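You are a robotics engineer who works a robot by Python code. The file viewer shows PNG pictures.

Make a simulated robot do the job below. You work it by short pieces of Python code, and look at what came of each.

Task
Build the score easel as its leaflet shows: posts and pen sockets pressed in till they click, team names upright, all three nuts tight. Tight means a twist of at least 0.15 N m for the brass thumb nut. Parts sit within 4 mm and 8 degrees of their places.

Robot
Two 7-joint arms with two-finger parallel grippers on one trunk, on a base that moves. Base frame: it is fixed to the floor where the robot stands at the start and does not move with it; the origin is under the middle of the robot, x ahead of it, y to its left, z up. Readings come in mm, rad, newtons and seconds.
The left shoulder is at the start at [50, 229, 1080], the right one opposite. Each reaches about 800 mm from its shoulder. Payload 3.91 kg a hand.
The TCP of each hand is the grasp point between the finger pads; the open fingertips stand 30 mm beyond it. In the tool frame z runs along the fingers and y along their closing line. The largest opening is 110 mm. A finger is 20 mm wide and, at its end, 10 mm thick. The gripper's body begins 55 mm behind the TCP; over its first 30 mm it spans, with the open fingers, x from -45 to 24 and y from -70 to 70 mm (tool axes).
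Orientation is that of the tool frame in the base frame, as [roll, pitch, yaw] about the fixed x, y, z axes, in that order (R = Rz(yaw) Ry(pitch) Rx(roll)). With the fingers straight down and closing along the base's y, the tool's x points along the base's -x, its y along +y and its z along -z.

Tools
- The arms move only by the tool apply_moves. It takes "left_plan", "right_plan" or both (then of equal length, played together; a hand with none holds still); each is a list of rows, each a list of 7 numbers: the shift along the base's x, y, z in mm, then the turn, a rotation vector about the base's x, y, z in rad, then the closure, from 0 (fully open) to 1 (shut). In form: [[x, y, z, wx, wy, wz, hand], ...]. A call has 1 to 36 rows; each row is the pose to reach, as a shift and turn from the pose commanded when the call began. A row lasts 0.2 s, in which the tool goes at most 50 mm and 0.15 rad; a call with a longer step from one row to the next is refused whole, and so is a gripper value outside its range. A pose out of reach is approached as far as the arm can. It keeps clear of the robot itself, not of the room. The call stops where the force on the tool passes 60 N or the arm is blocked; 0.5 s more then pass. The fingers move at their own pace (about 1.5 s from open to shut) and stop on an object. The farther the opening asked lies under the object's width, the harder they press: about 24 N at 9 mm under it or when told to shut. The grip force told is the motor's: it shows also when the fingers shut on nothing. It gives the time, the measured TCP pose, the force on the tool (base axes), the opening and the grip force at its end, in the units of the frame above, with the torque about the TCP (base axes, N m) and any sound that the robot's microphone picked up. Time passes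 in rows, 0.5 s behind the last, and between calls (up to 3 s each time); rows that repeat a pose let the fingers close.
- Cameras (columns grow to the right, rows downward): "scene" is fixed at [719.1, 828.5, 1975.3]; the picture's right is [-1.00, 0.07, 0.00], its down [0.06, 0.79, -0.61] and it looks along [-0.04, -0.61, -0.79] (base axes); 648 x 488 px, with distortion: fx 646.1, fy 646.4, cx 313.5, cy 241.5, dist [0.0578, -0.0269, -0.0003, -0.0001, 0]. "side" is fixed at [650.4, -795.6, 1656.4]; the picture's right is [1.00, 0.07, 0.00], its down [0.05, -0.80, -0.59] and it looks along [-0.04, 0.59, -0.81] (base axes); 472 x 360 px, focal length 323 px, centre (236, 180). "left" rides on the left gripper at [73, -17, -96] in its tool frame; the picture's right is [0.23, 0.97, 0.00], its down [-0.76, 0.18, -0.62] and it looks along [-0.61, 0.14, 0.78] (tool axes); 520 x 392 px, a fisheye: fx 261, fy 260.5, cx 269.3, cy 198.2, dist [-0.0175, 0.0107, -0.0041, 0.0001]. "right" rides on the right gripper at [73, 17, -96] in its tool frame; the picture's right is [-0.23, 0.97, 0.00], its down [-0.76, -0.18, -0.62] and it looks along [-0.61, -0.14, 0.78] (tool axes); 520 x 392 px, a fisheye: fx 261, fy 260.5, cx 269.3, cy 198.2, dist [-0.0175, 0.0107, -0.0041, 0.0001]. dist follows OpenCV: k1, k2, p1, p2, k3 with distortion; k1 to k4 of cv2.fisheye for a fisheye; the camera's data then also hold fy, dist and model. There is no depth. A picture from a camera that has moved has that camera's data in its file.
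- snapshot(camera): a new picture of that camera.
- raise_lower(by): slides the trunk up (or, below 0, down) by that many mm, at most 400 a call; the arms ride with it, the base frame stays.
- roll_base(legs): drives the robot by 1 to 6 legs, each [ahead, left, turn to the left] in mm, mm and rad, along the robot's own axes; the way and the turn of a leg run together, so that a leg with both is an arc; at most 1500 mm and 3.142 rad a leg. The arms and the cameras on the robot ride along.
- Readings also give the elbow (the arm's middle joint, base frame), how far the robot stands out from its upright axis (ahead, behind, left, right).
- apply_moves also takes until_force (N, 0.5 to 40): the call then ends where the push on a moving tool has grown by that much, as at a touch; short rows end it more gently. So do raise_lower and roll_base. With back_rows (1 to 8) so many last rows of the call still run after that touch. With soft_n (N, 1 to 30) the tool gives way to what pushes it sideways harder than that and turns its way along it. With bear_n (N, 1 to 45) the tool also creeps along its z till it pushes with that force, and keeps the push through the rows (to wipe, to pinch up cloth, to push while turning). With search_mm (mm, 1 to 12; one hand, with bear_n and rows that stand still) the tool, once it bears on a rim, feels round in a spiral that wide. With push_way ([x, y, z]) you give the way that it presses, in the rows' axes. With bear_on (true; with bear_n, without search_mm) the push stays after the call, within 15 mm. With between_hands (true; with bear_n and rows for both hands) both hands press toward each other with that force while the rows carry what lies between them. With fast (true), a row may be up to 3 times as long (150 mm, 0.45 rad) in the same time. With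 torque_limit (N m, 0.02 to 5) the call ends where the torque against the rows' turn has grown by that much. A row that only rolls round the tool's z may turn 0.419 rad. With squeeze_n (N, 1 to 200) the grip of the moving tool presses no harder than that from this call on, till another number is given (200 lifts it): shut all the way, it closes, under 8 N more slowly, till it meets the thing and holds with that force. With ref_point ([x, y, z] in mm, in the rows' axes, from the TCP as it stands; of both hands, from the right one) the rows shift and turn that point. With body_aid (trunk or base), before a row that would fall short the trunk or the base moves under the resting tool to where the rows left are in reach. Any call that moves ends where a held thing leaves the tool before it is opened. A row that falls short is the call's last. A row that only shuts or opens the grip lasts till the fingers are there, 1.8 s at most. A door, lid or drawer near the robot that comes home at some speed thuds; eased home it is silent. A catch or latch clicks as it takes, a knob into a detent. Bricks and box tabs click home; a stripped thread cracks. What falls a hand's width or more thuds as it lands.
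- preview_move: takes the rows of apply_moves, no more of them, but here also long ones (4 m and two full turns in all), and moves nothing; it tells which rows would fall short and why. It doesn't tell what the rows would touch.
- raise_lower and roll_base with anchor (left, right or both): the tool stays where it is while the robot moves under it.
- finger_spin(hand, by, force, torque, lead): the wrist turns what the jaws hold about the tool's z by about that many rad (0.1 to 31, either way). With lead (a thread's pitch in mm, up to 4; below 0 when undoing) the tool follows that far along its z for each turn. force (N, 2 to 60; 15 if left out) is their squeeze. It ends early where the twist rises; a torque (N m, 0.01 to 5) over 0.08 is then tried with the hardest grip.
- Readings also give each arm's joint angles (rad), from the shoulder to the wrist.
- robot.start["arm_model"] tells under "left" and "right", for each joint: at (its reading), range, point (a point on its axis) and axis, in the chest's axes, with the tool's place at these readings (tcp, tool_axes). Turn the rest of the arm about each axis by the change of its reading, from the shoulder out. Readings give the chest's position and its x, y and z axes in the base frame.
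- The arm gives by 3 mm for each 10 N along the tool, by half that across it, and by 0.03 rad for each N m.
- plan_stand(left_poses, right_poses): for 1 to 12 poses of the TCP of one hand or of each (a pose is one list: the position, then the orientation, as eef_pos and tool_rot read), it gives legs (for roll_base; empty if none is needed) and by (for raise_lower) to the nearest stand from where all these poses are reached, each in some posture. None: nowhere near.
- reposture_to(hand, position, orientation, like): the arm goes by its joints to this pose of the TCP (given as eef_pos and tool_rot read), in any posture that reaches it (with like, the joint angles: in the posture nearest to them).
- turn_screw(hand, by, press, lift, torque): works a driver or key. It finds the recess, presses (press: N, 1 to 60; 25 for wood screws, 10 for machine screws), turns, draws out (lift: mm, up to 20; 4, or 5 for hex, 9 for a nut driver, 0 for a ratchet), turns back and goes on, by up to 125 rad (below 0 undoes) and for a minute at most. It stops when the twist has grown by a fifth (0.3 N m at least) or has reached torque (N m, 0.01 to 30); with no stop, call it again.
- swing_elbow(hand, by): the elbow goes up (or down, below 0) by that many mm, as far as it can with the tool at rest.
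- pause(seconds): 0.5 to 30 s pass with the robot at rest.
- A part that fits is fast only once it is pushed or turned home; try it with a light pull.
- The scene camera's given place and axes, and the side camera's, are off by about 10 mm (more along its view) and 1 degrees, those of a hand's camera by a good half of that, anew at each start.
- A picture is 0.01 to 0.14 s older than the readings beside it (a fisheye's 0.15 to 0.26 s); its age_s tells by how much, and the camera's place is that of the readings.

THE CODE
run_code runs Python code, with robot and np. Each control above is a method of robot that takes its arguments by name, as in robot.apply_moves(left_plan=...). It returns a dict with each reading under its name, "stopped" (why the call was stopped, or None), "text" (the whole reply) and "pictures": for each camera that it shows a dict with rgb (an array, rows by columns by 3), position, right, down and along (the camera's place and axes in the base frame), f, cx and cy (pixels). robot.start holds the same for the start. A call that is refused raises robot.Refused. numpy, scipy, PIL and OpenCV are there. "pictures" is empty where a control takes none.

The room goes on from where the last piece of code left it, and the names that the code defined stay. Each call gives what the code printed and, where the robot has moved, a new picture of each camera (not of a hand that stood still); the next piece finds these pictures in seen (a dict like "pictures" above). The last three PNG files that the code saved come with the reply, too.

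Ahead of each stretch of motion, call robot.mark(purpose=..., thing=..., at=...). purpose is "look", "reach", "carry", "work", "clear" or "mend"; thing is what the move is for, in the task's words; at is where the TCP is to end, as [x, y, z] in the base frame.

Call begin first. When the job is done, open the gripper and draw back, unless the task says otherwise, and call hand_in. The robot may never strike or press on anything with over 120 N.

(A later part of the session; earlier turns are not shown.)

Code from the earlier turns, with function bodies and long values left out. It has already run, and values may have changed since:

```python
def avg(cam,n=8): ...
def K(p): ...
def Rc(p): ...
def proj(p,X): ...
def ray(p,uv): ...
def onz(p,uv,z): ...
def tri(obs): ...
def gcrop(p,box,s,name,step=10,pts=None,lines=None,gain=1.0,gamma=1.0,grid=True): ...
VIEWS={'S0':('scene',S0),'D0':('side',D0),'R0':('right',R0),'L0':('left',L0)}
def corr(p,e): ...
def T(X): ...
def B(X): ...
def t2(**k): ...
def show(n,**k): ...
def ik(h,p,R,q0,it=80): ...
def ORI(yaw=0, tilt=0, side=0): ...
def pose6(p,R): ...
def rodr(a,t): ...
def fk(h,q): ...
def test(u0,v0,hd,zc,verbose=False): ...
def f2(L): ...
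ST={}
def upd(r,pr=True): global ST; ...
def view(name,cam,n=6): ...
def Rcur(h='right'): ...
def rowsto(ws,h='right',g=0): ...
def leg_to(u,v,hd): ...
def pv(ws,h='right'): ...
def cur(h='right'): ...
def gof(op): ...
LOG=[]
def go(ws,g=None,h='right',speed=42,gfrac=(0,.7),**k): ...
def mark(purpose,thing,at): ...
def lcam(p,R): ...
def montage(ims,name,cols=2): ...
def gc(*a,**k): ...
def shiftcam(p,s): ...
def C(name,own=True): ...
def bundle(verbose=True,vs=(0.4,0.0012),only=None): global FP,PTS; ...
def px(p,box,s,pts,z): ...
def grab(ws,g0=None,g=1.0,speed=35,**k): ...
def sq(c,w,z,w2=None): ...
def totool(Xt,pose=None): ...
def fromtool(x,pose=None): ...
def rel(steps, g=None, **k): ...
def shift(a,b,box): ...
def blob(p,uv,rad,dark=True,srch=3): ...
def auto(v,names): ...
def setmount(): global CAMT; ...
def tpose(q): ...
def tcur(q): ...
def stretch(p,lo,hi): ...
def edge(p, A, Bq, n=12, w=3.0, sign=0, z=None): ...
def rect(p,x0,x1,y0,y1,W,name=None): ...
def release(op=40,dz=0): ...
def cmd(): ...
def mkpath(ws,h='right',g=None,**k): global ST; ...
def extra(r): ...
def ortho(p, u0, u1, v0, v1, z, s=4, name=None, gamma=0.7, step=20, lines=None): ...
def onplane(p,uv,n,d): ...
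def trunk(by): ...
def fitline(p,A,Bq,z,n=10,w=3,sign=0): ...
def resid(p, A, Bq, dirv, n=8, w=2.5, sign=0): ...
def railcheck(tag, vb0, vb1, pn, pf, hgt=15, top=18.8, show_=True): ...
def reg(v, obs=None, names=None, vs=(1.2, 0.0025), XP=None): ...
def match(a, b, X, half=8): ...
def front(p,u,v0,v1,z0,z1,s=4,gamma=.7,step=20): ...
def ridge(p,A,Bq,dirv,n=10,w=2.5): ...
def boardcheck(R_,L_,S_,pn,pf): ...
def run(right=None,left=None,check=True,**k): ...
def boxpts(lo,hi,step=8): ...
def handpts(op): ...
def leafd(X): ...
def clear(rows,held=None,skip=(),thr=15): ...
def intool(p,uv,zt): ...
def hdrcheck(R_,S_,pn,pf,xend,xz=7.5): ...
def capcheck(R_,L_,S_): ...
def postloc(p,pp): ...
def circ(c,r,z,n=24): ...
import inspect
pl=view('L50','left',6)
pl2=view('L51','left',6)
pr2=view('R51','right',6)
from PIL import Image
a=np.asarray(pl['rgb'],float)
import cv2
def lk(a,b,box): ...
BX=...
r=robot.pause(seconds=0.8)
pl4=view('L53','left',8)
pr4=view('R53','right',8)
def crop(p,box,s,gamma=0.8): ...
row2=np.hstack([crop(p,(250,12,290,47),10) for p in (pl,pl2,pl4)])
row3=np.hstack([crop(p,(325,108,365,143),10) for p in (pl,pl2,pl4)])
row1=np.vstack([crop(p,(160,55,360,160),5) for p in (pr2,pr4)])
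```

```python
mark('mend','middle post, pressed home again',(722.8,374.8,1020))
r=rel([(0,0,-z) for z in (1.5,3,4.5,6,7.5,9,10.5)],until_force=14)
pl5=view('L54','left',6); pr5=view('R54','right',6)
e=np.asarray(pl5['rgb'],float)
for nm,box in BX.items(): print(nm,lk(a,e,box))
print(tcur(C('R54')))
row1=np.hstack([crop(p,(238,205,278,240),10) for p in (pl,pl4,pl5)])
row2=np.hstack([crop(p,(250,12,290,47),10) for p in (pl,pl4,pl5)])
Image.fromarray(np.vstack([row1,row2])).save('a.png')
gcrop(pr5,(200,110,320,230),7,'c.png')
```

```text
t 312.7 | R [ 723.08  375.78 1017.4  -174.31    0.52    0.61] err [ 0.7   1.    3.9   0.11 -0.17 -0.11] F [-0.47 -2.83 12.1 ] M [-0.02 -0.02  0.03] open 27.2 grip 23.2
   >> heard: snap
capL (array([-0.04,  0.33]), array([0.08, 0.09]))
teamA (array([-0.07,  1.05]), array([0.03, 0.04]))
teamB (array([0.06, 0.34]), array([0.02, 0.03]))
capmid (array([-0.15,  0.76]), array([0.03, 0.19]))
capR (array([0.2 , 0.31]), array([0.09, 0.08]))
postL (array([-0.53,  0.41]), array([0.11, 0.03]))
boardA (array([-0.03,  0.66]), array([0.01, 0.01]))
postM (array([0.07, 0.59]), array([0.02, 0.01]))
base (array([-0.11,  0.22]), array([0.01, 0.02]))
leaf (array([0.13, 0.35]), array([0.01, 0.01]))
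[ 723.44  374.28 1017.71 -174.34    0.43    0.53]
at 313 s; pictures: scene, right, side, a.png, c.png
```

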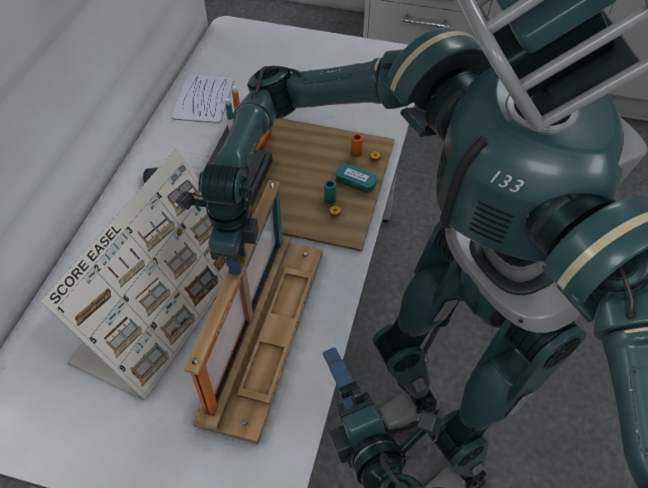

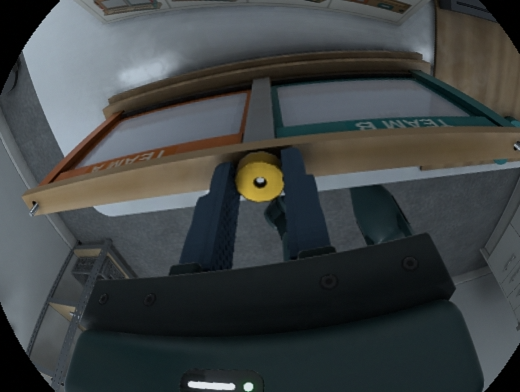

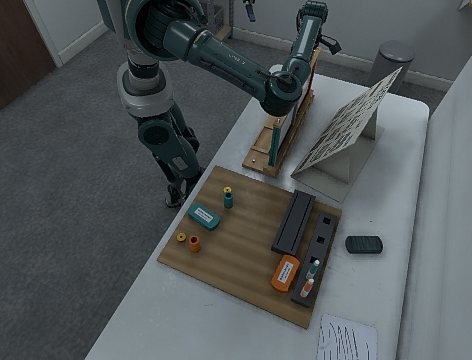

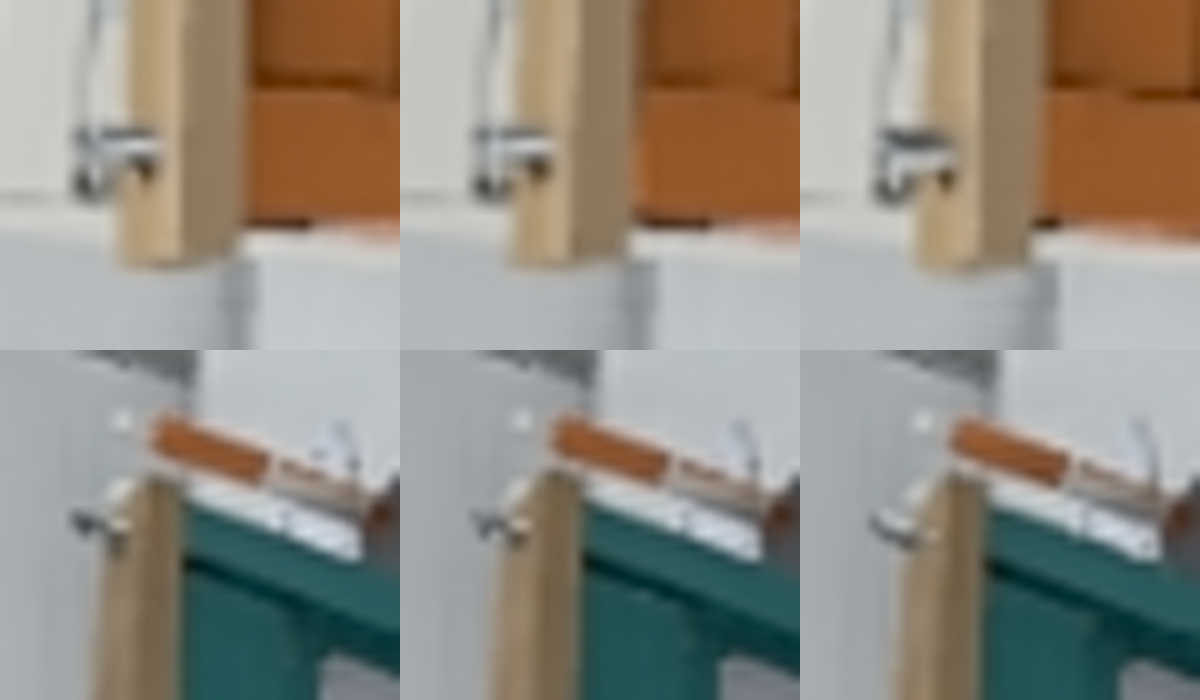

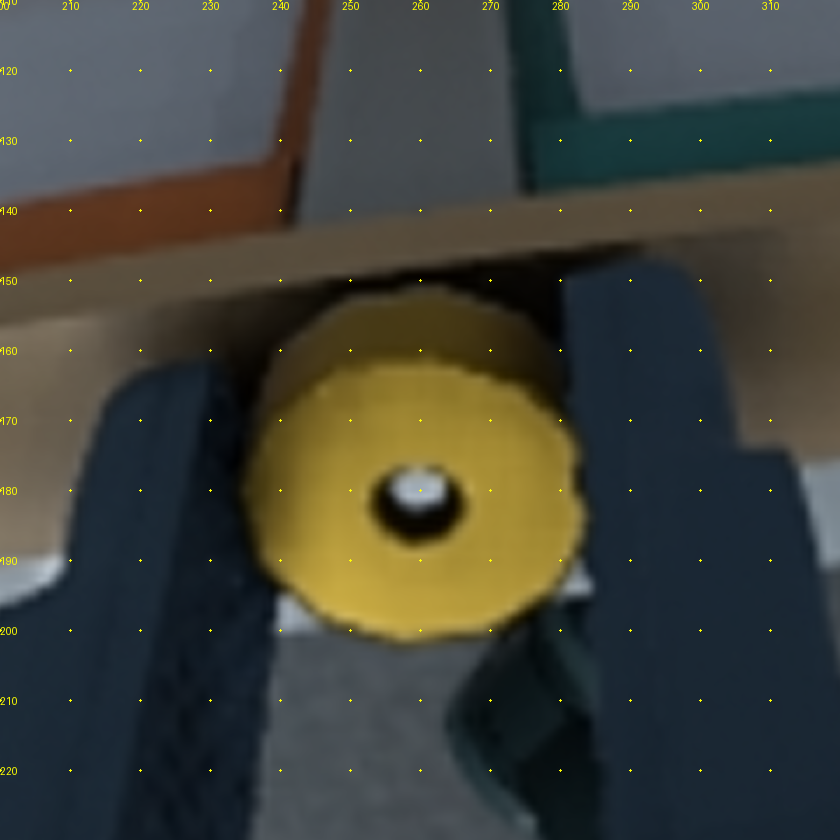

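```python
mark('work','brass thumb nut on the middle stud',(722.8,375.2,1019))
r=rel([(0,-0.4,3.8)]*3)
print(T(r['right_mean force']) if 'right_mean force' in r else None)
pr6=view('R55','right',6)
def nutc(p,c0=(259.5,180),show=None):
    # fit the ellipse of the nut's bright top face
    im=np.asarray(p['f32'],np.float32); x0,y0=int(c0[0])-40,int(c0[1])-40; s=4
    w=cv2.resize(im[y0:y0+80,x0:x0+80],None,fx=s,fy=s,interpolation=cv2.INTER_CUBIC)
    yel=(w[...,0]+w[...,1])/2-w[...,2]
    ref=np.median(yel[int(40*s-12*s):int(40*s-8*s),int(40*s-8*s):int(40*s+8*s)])
    m=((yel>0.62*ref)&(w[...,1]>0.62*np.median(w[int(28*s):int(32*s),int(32*s):int(48*s),1]))).astype(np.uint8)
    cs,hi=cv2.findContours(m,cv2.RETR_CCOMP,cv2.CHAIN_APPROX_NONE)
    cs=sorted(cs,key=cv2.contourArea,reverse=True)[:2]
    out=[]
    for c_ in cs:
        (x,y),(a_,b_),_=cv2.fitEllipse(c_); out.append(((x+.5)/s-.5+x0,(y+.5)/s-.5+y0,a_/s,b_/s))
    return np.round(out,2)
for nm in ('R49','R50','R51','R52','R54','R55'):
    o=nutc(C(nm)); print(nm,o.tolist(),np.ravel(intool(C(nm),o[-1,:2],18)))
```

```text
t 313.4 | R [ 723.02  375.65 1017.3  -174.31    0.46    0.61] err [ 0.64  1.27  0.    0.11 -0.23 -0.11] F [0.92 2.46 5.8 ] M [ 0.08 -0.02  0.04] open 27.0 grip 23.9
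[1.6  1.72 6.18]
R49 [[258.06, 176.0, 42.91, 49.41], [258.88, 178.95, 9.53, 11.48]] [ 0.93 -0.04 18.  ]
R50 [[259.6, 180.2, 39.59, 48.7], [259.53, 180.77, 11.88, 13.73]] [-0.33 -0.01 18.  ]
R51 [[260.39, 179.42, 39.7, 43.68], [259.7, 179.86, 11.3, 13.61]] [ 0.24  0.24 18.  ]
R52 [[260.54, 178.97, 39.49, 42.95], [259.66, 179.37, 11.45, 13.51]] [ 0.56  0.3  18.  ]
R54 [[260.19, 181.49, 39.96, 44.62], [259.61, 181.98, 11.44, 13.48]] [-1.13 -0.18 18.  ]
R55 [[259.92, 182.84, 40.31, 45.2], [259.57, 183.48, 11.33, 13.54]] [-2.1  -0.47 18.  ]
at 313 s; pictures: scene, side
```

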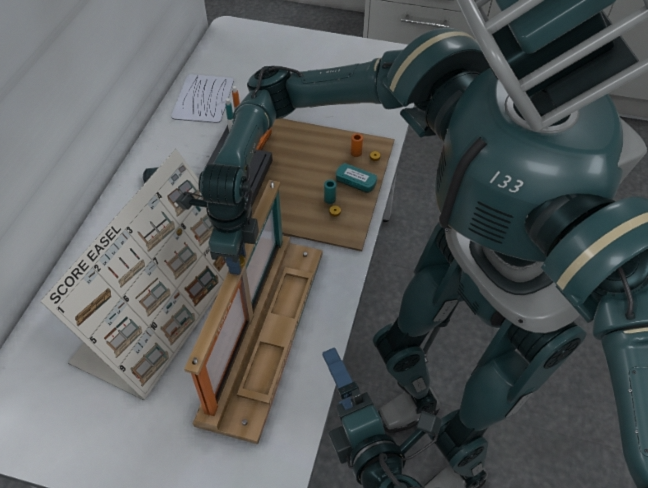

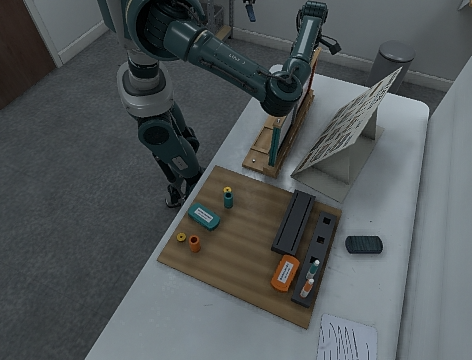

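```python
mark('mend','brass thumb nut, gripped higher after the press',(722.8,375.3,1021.8))
g1=gof(33)
r=rel([(0,0,0),(0.2,0.5,4.5),(0.2,0.5,4.5),(0.2,0.5,4.5)],g=[g1,g1,g1,1.0])
pr7=view('R56','right',6)
o=nutc(pr7); print(o.tolist(),np.ravel(intool(pr7,o[-1,:2],19.5)), tcur(pr7))
gcrop(pr7,(200,110,320,230),7,'c.png')
```

```text
t 315.3 | R [ 722.47  374.82 1020.2  -174.26    0.57    0.49] err [-0.11 -0.07 -1.6   0.17 -0.11 -0.23] F [-0.7   0.17  1.  ] M [ 0.02 -0.02 -0.01] open 27.0 grip 24.4
   >> heard: pop
[[260.34, 180.14, 39.79, 44.16], [259.6, 180.55, 11.48, 13.51]] [-1.2  -0.24 19.5 ] [ 722.31  373.88 1019.48 -174.39    0.46    0.45]
at 315 s; pictures: scene, side, c.png
```

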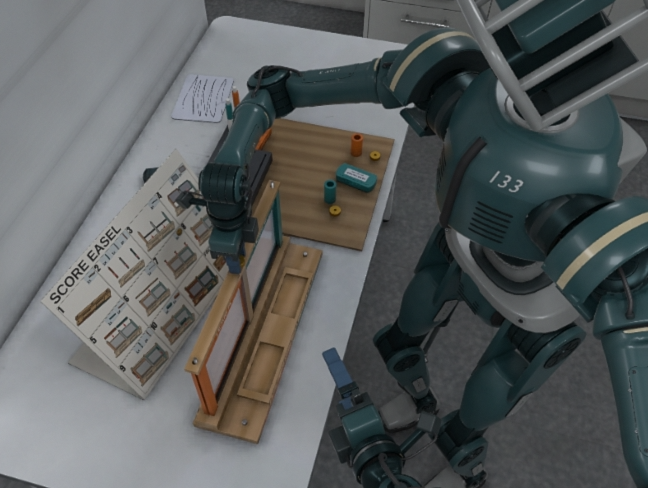

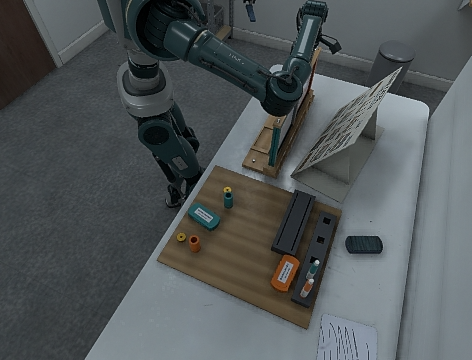

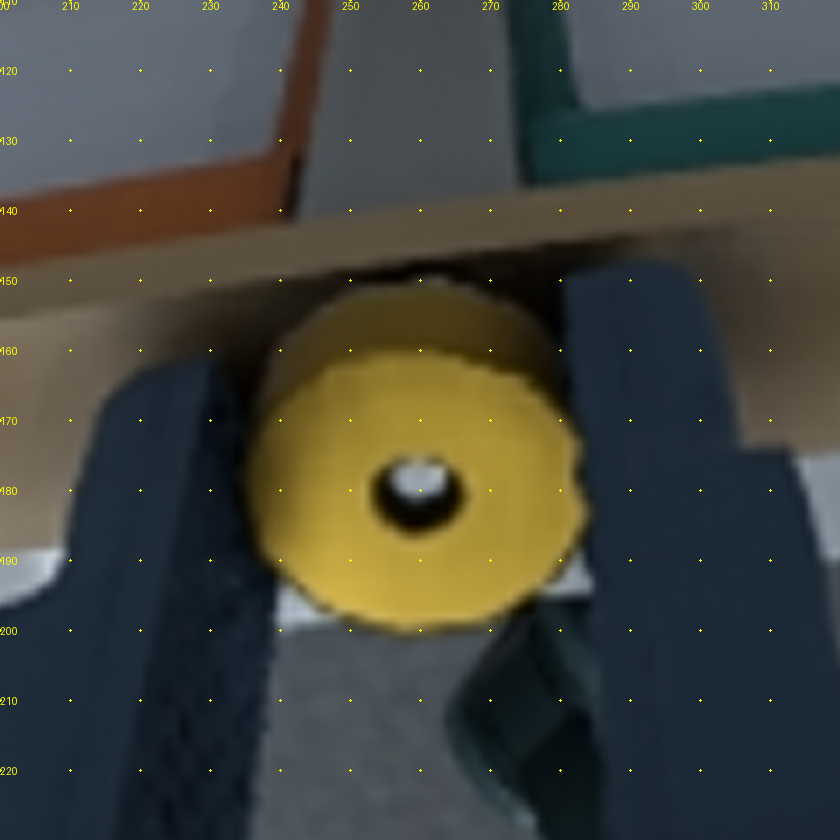

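```python
print(list(VIEWS.keys()))
for r_ in LOG:
    print(r_['t'],np.round(T(r_['right_eef_pos']),1),'F',np.round(T(r_['right_ft_force']),1),'op',r_['right_opening'],r_.get('heard') or '',(r_['stopped'] or '')[:18])
```

```text
['S0', 'D0', 'R0', 'L0', 'R1', 'L1', 'R2', 'L2', 'R3', 'L3', 'R4', 'R5', 'L5', 'R6', 'L6', 'R7', 'L7', 'R8', 'R9', 'R10', 'L10', 'R11', 'R12', 'R13', 'R14', 'L14', 'R15', 'L15', 'R16', 'L16', 'R17', 'R18', 'L18', 'S18', 'R19', 'L19', 'S19', 'R20', 'L20', 'S20', 'L21', 'R21', 'L22', 'R22', 'R23', 'R24', 'R25', 'L25', 'S25', 'R26', 'L26', 'R27', 'R28', 'R29', 'L29', 'S29', 'R30', 'L30', 'S30', 'L31', 'R32', 'R33', 'L33', 'S33', 'R34', 'L34', 'S34', 'R35', 'L35', 'S35', 'L36', 'R37', 'R38', 'R39', 'L39', 'S39', 'R40', 'R41', 'R42', 'S42', 'R43', 'R44', 'R45', 'L45', 'S45', 'R46', 'L46', 'S46', 'L47', 'R47', 'R48', 'R49', 'R50', 'R51', 'L51', 'S51', 'R52', 'R53', 'L53', 'S53', 'L50', 'L52', 'L54', 'R54', 'R55', 'R56']
14.5 [ 954.5  -42.1 1034. ] F [-0.5  0.  -1.1] op 56.2  
16.6 [950.9 -38.8 945.7] F [ 1.2 -0.9  0.1] op 19.7  
21.8 [720.  582.1 992.8] F [ 0.7  0.6 -0.5] op 19.7  
22.6 [724.3 583.2 982.9] F [-0.7  0.4 -1.6] op 19.7  
25.1 [722.1 583.9 957.9] F [ 0.2 -0.2 -2.5] op 19.7 snap stopped in row 10 
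26.2 [722.2 583.9 957.9] F [-1.9 -1.6 11.7] op 19.7  
27.8 [722.4 583.9 957.9] F [-2.3 -1.3  0.5] op 19.7  
28.9 [723.4 582.2 959.1] F [-1.4  1.  -1.1] op 19.7  stopped in row 3 (
29.6 [722.9 583.8 956.1] F [ 0.4 -0.1  0.8] op 40.0  
34.5 [ 950.8 -112.6 1025.4] F [ 0.4 -0.7 -0.1] op 50.0  
36.5 [ 951.1 -111.6  945.5] F [ 1.1 -0.  -0.8] op 19.9  
41.1 [721.4 375.7 987.4] F [ 1.2  0.5 -0.6] op 19.9  
44.0 [722.3 372.5 958.1] F [-1.8 -0.4  0.8] op 19.9 snap stopped in row 12 
45.1 [722.1 372.6 958.1] F [-0.9  0.4 -0.3] op 19.9  stopped in row 3 (
45.6 [723.  373.4 958. ] F [0.1 0.3 0. ] op 39.8  
49.0 [ 949.1   27.2 1022.4] F [-0.4 -0.5 -0.1] op 49.9  
50.9 [950.9  29.2 950.1] F [ 0.2  0.2 -0.2] op 20.1  
54.4 [721.4 167.4 990.3] F [-0.3 -0.5 -0.5] op 20.1  
56.2 [723.  165.3 984.5] F [ 0.8 -0.   0.4] op 20.1  stopped in row 7 (
59.0 [721.2 165.8 962.7] F [ 1.  -1.   1.4] op 20.1 snap stopped in row 11 
59.9 [721.  165.6 962.7] F [ 3.1  1.2 -3.5] op 20.1  stopped in row 2 (
60.5 [719.9 164.7 963. ] F [-0.4 -0.1  0.3] op 39.7  
62.1 [ 720.5  165.  1042.2] F [0.8 0.3 0.3] op 39.7  
64.7 [ 727.9 -119.1  833.3] F [ 0.3 -0.2  0.1] op 30.3  
66.3 [ 727.  -120.5  791. ] F [-0.2  0.2 -0.3] op 14.8  
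70.9 [ 724.6  449.6 1016. ] F [ 0.7  0.7 -0.5] op 14.8  
72.4 [ 722.6  451.1 1008.9] F [-0.   0.1 -0.4] op 14.8  stopped in row 5 (
74.3 [ 721.1  452.9 1001.5] F [ 1.5  0.1 -0.4] op 14.8  stopped in row 7 (
80.2 [720.9 452.5 869. ] F [ 0.1 -0.5 -0.2] op 14.8  
84.6 [721.4 451.8 823.9] F [1.  0.8 0.9] op 14.8  stopped in row 10 
85.1 [723.3 452.3 825. ] F [-0.4  0.1  0. ] op 30.1  
90.3 [ 686.2 -170.6  833.8] F [ 0.  -0.1 -0.2] op 30.1  
92.2 [ 686.7 -169.9  792.8] F [ 0.5 -0.7  0. ] op 15.0  
96.1 [ 723.3  245.8 1015. ] F [ 0.5 -0.2 -0.7] op 15.0  
98.0 [722.5 242.6 992.8] F [-0.6  0.1 -0.7] op 15.0  
103.7 [721.3 242.8 863.2] F [-0.1 -0.5 -1.2] op 15.0  
106.2 [722.1 244.1 826.1] F [ 0.4 -0.7  0.7] op 15.0  stopped in row 8 (
106.8 [721.8 244.1 826.4] F [ 0.5 -0.2  0.1] op 28.0  
110.6 [881.   -7.7 946.3] F [-0.4 -0.3 -0.5] op 28.0  
112.4 [882.4  -9.1 898.1] F [-0.6 -0.5  0.4] op 2.5  
117.0 [ 721.6  478.2 1123.2] F [-0.8 -0.5 -1.2] op 2.5  
118.8 [ 724.5  478.1 1111.7] F [ 0.6  0.1 -0.1] op 2.5  stopped in row 6 (
121.7 [ 722.4  478.4 1085.3] F [-0.1 -0.4  0.3] op 2.5  
128.4 [721.3 477.4 945.9] F [0.4 1.1 0.4] op 2.5  stopped in row 18 
129.2 [721.3 477.3 945.9] F [0.1 1.2 0.7] op 22.4  
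133.2 [838.8  -9.9 943.3] F [-0.6 -0.1  0.7] op 25.6  
134.9 [838.9  -7.9 897.7] F [ 0.  -0.1  0.1] op 2.5  
138.3 [ 722.1  271.9 1120.7] F [ 0.4 -0.4  0.1] op 2.5  
140.0 [ 722.9  268.5 1109.7] F [-0.1 -1.1  0.4] op 2.5  stopped in row 6 (
141.7 [ 722.3  269.1 1110.5] F [ 0.7 -2.9  1.8] op 2.5  stopped in row 6 (
144.3 [ 721.6  270.2 1085.4] F [-0.2  0.3 -0.7] op 2.5  
151.1 [721.1 270.6 945.4] F [-0.2 -0.4  0.7] op 2.5  stopped in row 18 
151.7 [721.8 268.5 944.8] F [ 0.6  0.5 -0.1] op 22.4  
155.3 [635.7  82.9 834.5] F [ 0.2  0.5 -0.1] op 31.5  
157.2 [634.9  81.4 793.1] F [ 0.2 -0.  -0.4] op 13.1  
162.4 [ 724.3  498.5 1020.4] F [0.4 0.4 0.8] op 13.1  
166.0 [722.5 497.  983. ] F [-0.1 -0.5  1.2] op 13.1  stopped in row 15 
166.6 [722.4 497.  983. ] F [-0.6 -0.  -0.5] op 30.0  
171.1 [ 784.  -120.5  835.1] F [-0.1 -0.1 -0.1] op 30.0  
173.0 [ 782.8 -118.2  793.4] F [ 0.2  0.2 -0.1] op 13.0  
176.8 [ 722.3  290.  1018.6] F [-0.7  0.3 -0.4] op 13.0  
180.3 [721.6 291.  984.2] F [ 0.3 -0.3  1.4] op 13.0  stopped in row 15 
180.9 [721.8 291.  984.1] F [-0.3  0.5  0. ] op 30.2  
185.2 [ 701.5 -266.5  831.2] F [-0.4  0.4 -0.5] op 43.7  
187.2 [ 704.  -263.3  790.2] F [-0.2 -0.5 -0.1] op 23.5  
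193.1 [ 721.9  317.9 1042.2] F [-0.1 -0.  -0.6] op 23.5  
193.9 [ 722.5  319.8 1033.7] F [-0.2 -0.9 -1.5] op 23.5  
197.4 [ 722.2  321.  1009.9] F [-1.   0.5  0.6] op 23.5  stopped in row 15 
198.2 [ 722.2  321.  1009.9] F [ 0.5  0.2 -0.2] op 42.4  
201.7 [782.8  -1.3 829. ] F [ 0.5 -0.1 -0.3] op 42.4  
203.6 [781.6  -0.9 791.5] F [-0.4  0.2  1.6] op 25.9  
207.3 [ 722.4  373.6 1057.6] F [-0.3 -0.3 -0.6] op 25.9  
209.8 [ 722.7  376.2 1031.5] F [ 0.3 -0.4  0.4] op 25.9  stopped in row 9 (
211.4 [ 720.9  373.7 1031.3] F [-1.4  0.2  0.4] op 25.9  stopped in row 6 (
214.3 [ 721.7  375.9 1030.7] F [-0.5 -0.1 -0.7] op 25.9  
215.3 [ 721.2  376.  1034.1] F [-0.2  0.2  0.4] op 25.9  
217.7 [ 722.8  375.1 1031.6] F [ 0.4 -0.8 -0.2] op 25.9  
220.8 [ 723.8  374.1 1024.5] F [ 0.5 -0.5  0.6] op 25.9  stopped in row 3 (
287.9 [ 722.2  375.3 1019.8] F [ 0.9  0.8 -0.5] op 41.3  
288.4 [ 722.2  374.8 1021.4] F [0.2 0.2 0.3] op 41.3  
308.9 [ 722.4  374.8 1021. ] F [-0.8  0.2  0. ] op 27.3 pop it has come off it
310.2 [ 723.3  375.3 1024. ] F [ 0.  -0.6  1.5] op 26.9  stopped in row 4 (
312.7 [ 723.1  375.8 1017.4] F [-0.5 -2.8 12.1] op 27.2 snap 
313.4 [ 723.   375.7 1017.3] F [0.9 2.5 5.8] op 27.0  
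315.3 [ 722.5  374.8 1020.2] F [-0.7  0.2  1. ] op 27.0 pop
at 315 s; pictures: none, as the robot has not moved
```

```python
p45=C('L45'); p46=C('L46'); p47=C('L47')
for nm,X in (('PL',(723.4,582.8,978)),('PM',(723,374.3,978)),('PR',(722.1,166.1,978))):
    print(nm,proj(p45,B(X)),proj(C('R42'),B(X)),proj(C('R45'),B(X)))
def tile(p,X,w=22,s=9,gamma=0.8):
    x,y=np.ravel(proj(p,B(X))); x=int(round(np.clip(x,w,p['rgb'].shape[1]-w))); y=int(round(np.clip(y,w,p['rgb'].shape[0]-w))); return crop(p,(x-w,y-w,x+w,y+w),s,gamma)
XS=[(723.4,582.8,975),(723,374.3,975),(722.1,166.1,975)]
Image.fromarray(np.vstack([np.hstack([tile(p,X) for X in XS]) for p in (p45,p47,pl)])).save('a.png')
Image.fromarray(crop(C('R42'),(0,0,520,392),2.5)).save('b.png')
Image.fromarray(crop(C('R45'),(0,0,520,392),2.5)).save('c.png')
```

```text
PL [[258.68 220.03]] [[ 150.54 -194.05]] [[ 162.99 -164.7 ]]
PM [[262.68 104.84]] [[220.27  22.44]] [[238.74  64.51]]
PR [[266.    32.58]] [[295.52 271.73]] [[299.24 268.22]]
at 315 s; pictures: a.png, b.png, c.png
```

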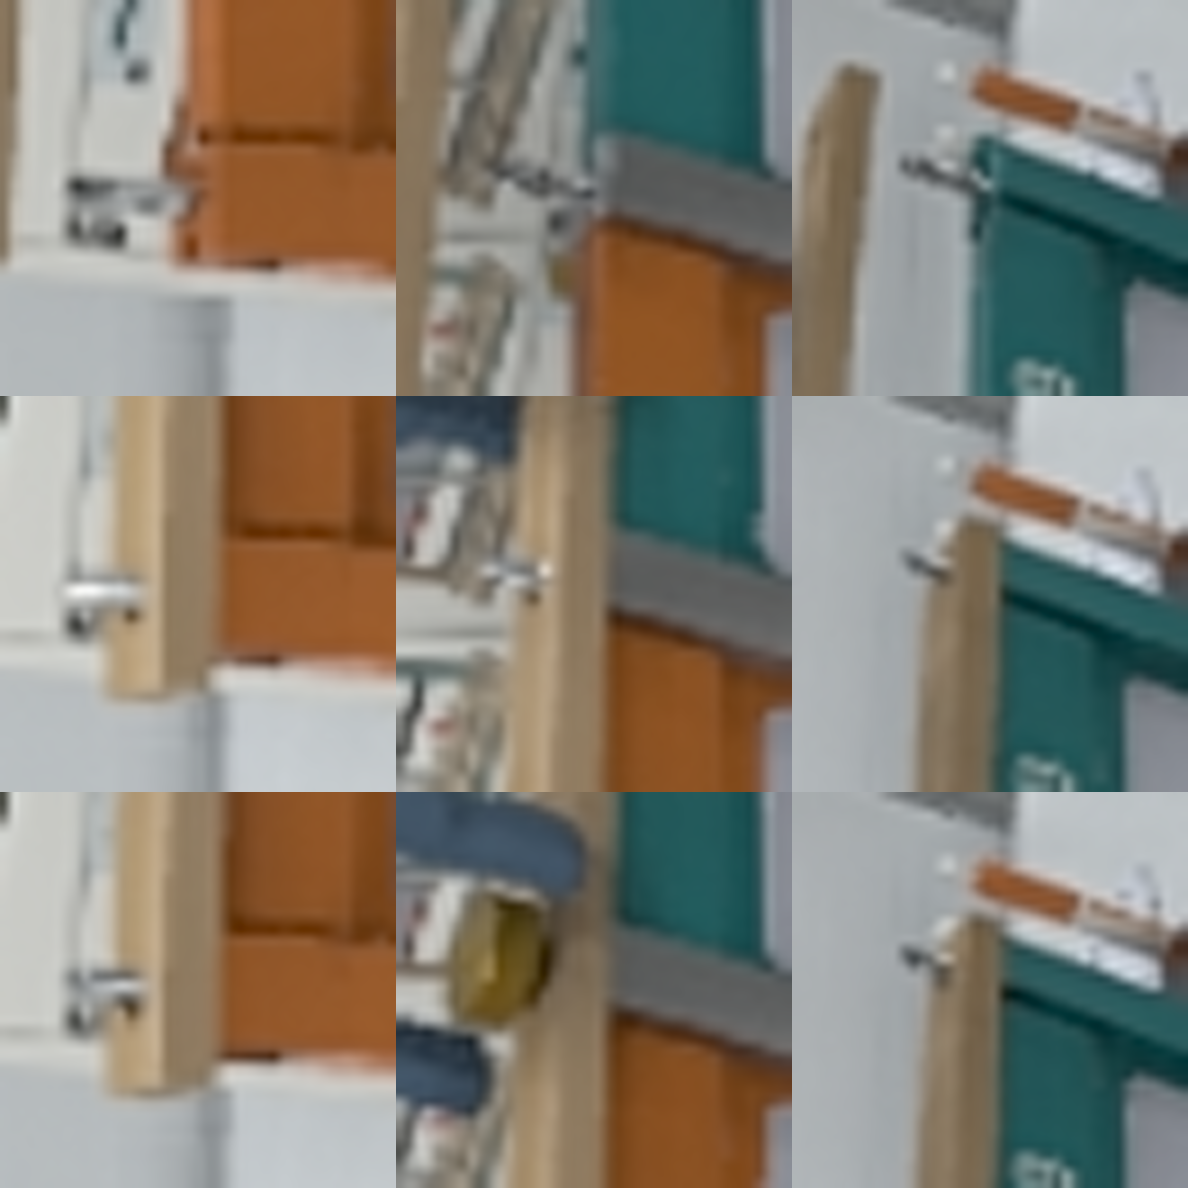

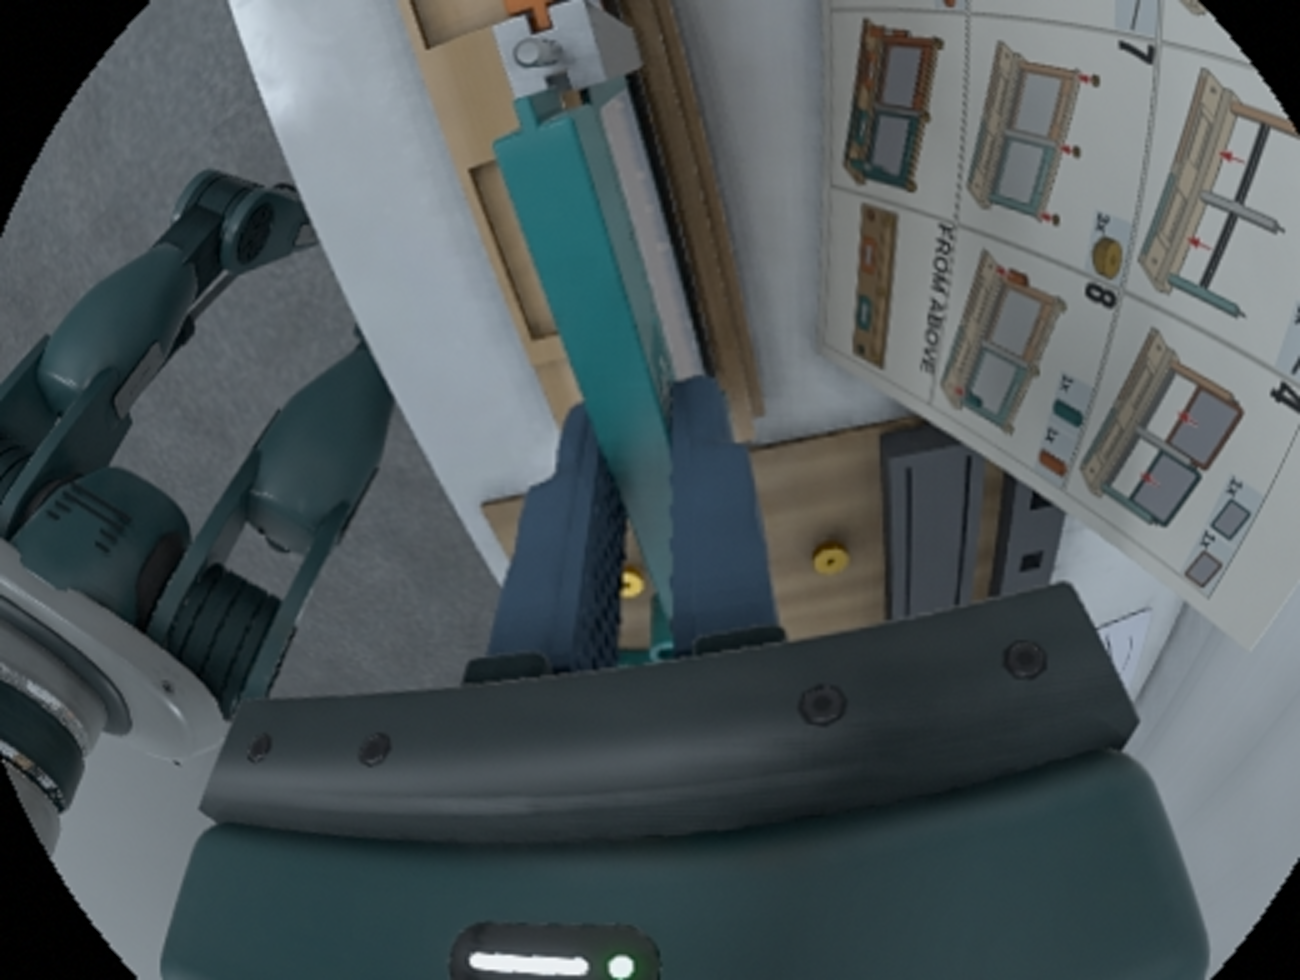

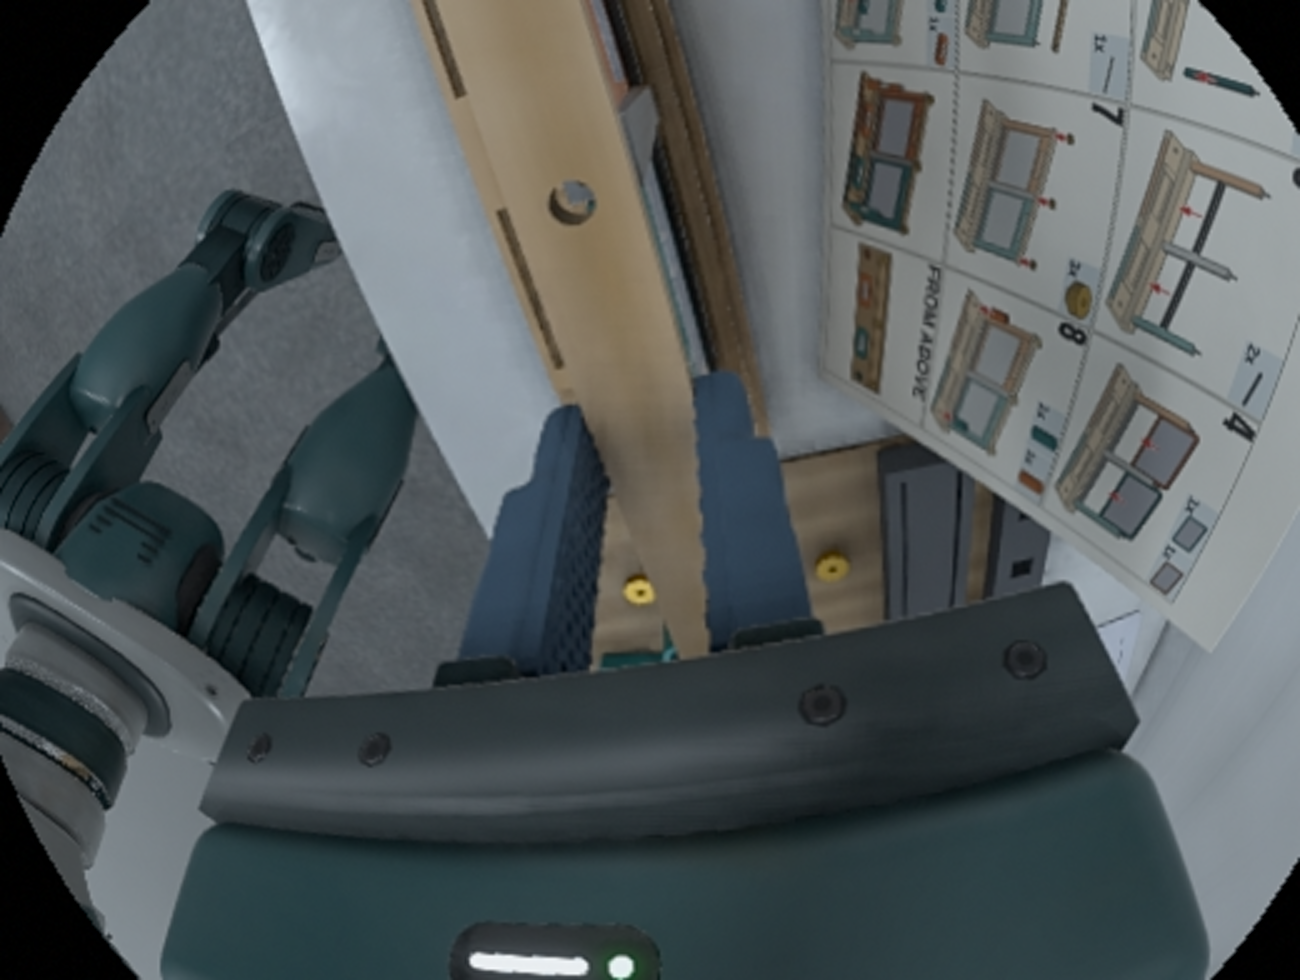

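```python
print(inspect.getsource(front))
def rectu(p,u,v0,v1,z0,z1,s,gamma=0.8):
    vv,zz=np.meshgrid(np.arange(v1,v0,-1/s),np.arange(z1,z0,-1/s)); X=np.c_[np.full(vv.size,u),vv.ravel(),zz.ravel()]
    uv=proj(p,B(X)).astype(np.float32).reshape(vv.shape+(2,))
    im=cv2.remap(np.asarray(p['f32'],np.float32),uv[...,0],uv[...,1],cv2.INTER_CUBIC)
    im=(255*np.clip(im/255,0,1)**gamma).astype(np.uint8)
    for z in range(int(np.ceil(z0/10))*10,int(z1),10):
        y=int((z1-z)*s); im[y,::12]=(255,255,0); cv2.putText(im,str(z),(2,y-2),0,0.35,(255,255,0),1)
    for v in range(int(np.ceil(v0/50))*50,int(v1),50):
        x=int((v1-v)*s); im[::12,x]=(255,255,0); cv2.putText(im,str(v),(x+2,10),0,0.35,(255,255,0),1)
    return im
Image.fromarray(np.vstack([rectu(p,716,140,610,925,1005,3.2) for p in (p45,p46,pl)])).save('a.png')
Image.fromarray(np.vstack([rectu(p,716,320,430,940,1000,9) for p in (p45,)]+[rectu(p45,716,500,610,940,1000,9)])).save('b.png')
```

```text
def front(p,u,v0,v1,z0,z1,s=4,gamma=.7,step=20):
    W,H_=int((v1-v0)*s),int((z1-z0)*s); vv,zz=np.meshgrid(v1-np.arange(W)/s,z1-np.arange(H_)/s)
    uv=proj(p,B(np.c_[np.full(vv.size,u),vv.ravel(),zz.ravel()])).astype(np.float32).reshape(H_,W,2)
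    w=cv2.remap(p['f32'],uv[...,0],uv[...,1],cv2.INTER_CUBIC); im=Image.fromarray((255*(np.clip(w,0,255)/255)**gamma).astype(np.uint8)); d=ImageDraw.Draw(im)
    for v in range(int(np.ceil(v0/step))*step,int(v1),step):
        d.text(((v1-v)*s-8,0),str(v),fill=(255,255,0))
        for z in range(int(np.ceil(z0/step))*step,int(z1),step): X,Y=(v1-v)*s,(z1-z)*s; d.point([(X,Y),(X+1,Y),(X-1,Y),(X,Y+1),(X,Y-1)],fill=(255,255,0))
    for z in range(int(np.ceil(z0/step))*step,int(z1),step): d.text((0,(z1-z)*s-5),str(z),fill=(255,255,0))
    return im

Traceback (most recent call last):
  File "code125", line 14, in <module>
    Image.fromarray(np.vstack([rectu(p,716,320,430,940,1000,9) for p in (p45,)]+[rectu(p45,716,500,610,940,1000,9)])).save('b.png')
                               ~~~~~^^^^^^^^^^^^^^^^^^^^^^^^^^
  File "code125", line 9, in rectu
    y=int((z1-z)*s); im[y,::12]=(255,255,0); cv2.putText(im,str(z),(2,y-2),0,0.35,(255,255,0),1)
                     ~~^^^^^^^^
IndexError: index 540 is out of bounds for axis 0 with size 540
at 315 s; pictures: a.png
```

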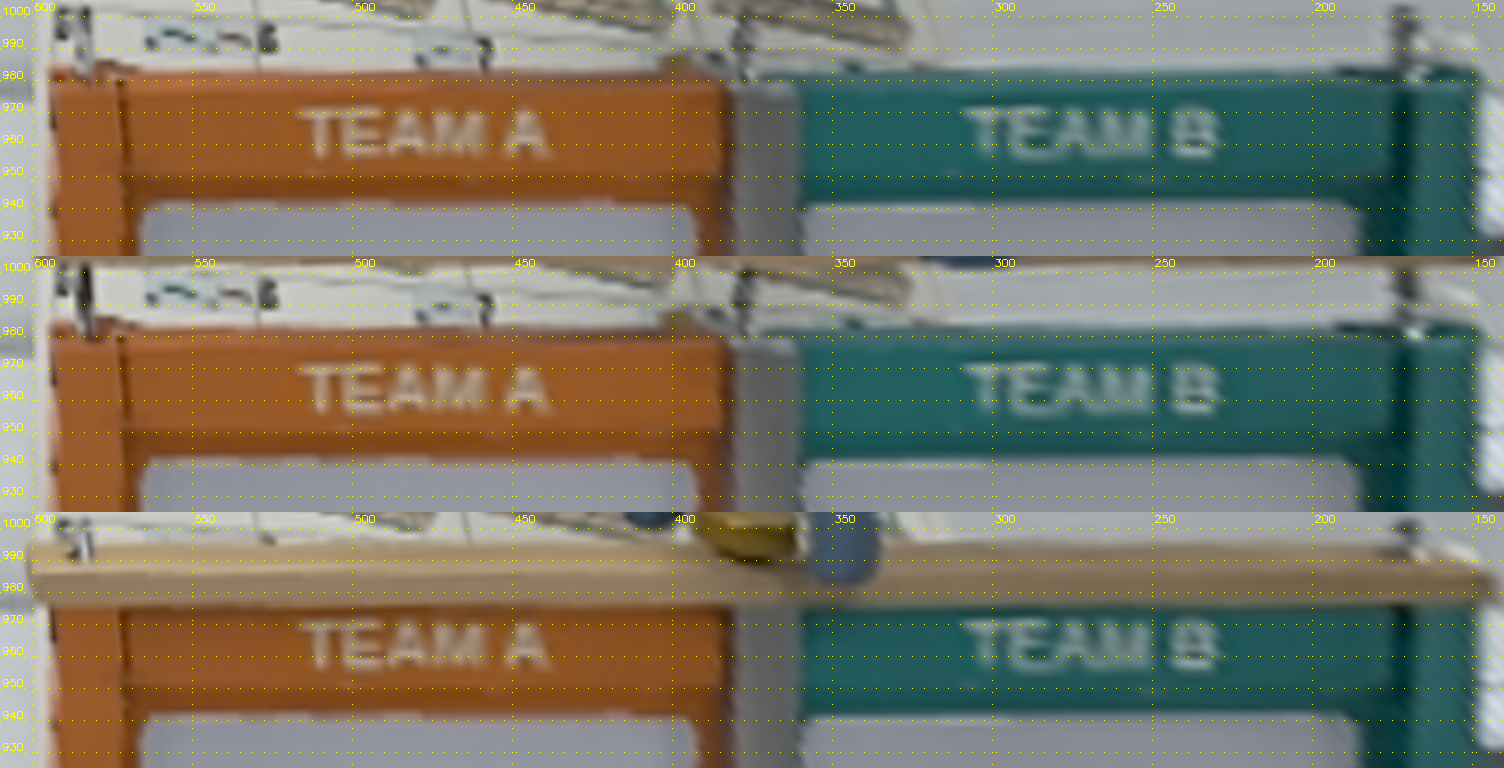

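```python
pl6=view('L56','left',6)
print(T(pl6['position']),T(pl6['along']),T(pl6['right']),T(pl6['down']), cur('left'))
Rl=Rcur('left'); print('axes',T(Rl[:,0]),T(Rl[:,1]),T(Rl[:,2]))
for d in ([140,-60,-115],[150,-110,-115],[120,0,-115]):
    cam=T(pl6['position'])+d
    dz=978-T(pl6['position'])[2]; d=np.array([d[0],d[1],dz])
    n=7; rows=[list(np.r_[B(d*(0.5-0.5*np.cos(np.pi*(i+1)/n))),0,0,0,0.0]) for i in range(n)]
    print(d,robot.preview_move(left_plan=rows)['text'])
    Xl=T(np.array(ST['left_eef_pos'])+B(d)+handpts(110)@Rl.T); print(Xl.min(0),Xl.max(0))
```

```text
[ 359.32  646.85 1132.54] [ 0.88 -0.24 -0.41] [-0.43 -0.02 -0.9 ] [ 0.21  0.97 -0.12] [ 461.03  616.79 1090.4    36.95   -7.79  -75.15]
axes [-0.79 -0.6   0.14] [-0.26  0.13 -0.96] [ 0.55 -0.79 -0.25]
[ 140.    -60.   -154.54] every row is in reach
[435.85 518.71 863.68] [ 642.62  766.6  1037.71]
[ 150.   -110.   -154.54] every row is in reach
[445.85 468.71 863.68] [ 652.62  716.6  1037.71]
[ 120.      0.   -154.54] every row is in reach
[415.85 578.71 863.68] [ 622.62  826.6  1037.71]
at 315 s; pictures: scene, side
```

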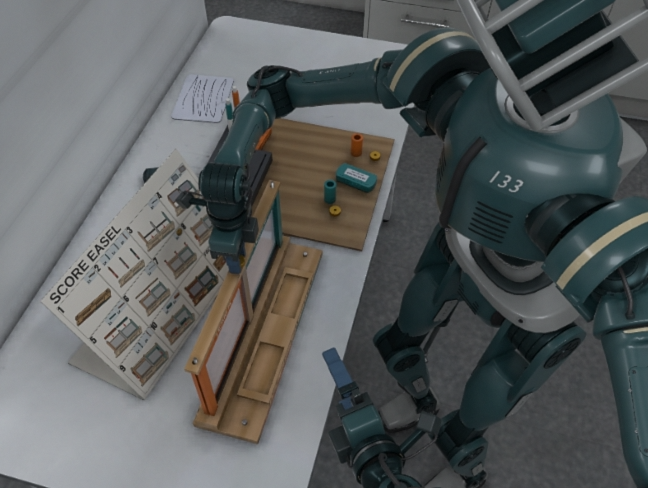

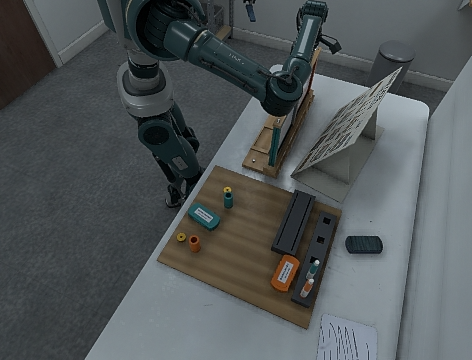

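```python
d=np.array([165,-47,-154.5])
mark('look','gap under the cap bar, to find why the middle post pops',cur('left')[:3]+d)
n=8; rows=[list(map(float,np.r_[B(d*(0.5-0.5*np.cos(np.pi*(i+1)/n))),0,0,0,0.85*min(1,(i+1)/6)])) for i in range(n)]
r=run(left=rows); print(cur('left'), r['left_joint angles'])
pl7=view('L57','left',10); print(T(pl7['position']))
Image.fromarray(crop(pl7,(0,0,520,392),2.5)).save('a.png')
def rectu(p,u,v0,v1,z0,z1,s,gamma=0.8,sz=None,grid=True):
    sz=sz or s
    vv,zz=np.meshgrid(np.arange(v1,v0,-1/s),np.arange(z1,z0,-1/sz)); X=np.c_[np.full(vv.size,u),vv.ravel(),zz.ravel()]
    uv=proj(p,B(X)).astype(np.float32).reshape(vv.shape+(2,))
    im=cv2.remap(np.asarray(p['f32'],np.float32),uv[...,0],uv[...,1],cv2.INTER_CUBIC)
    im=(255*np.clip(im/255,0,1)**gamma).astype(np.uint8)
    for z in range(int(np.floor(z0/10))*10+10,int(z1),10):
        y=int((z1-z)*sz); im[y,:30]=(255,255,0); cv2.putText(im,str(z),(2,y-2),0,0.35,(255,255,0),1)
    for v in range(int(np.floor(v0/50))*50+50,int(v1),50):
        x=int((v1-v)*s); im[:20,x]=(255,255,0); cv2.putText(im,str(v),(x+2,10),0,0.35,(255,255,0),1)
    return im
Image.fromarray(rectu(pl7,716,240,620,935,1010,4,sz=8)).save('b.png')
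```

```text
t 317.4 | R [ 722.56  374.85 1020.2  -174.26    0.57    0.49] err [-0.01 -0.03 -1.6   0.17 -0.11 -0.23] F [-0.39  0.5  -0.1 ] M [ 0.04  0.01 -0.01] open 27.0 grip 24.0
[626.14 568.71 935.1   37.06  -7.79 -74.92] [0.654, 0.218, -0.599, 1.005, -1.314, 1.326, -3.009]
[523.67 597.66 979.53]
at 317 s; pictures: scene, left, side, a.png, b.png
```

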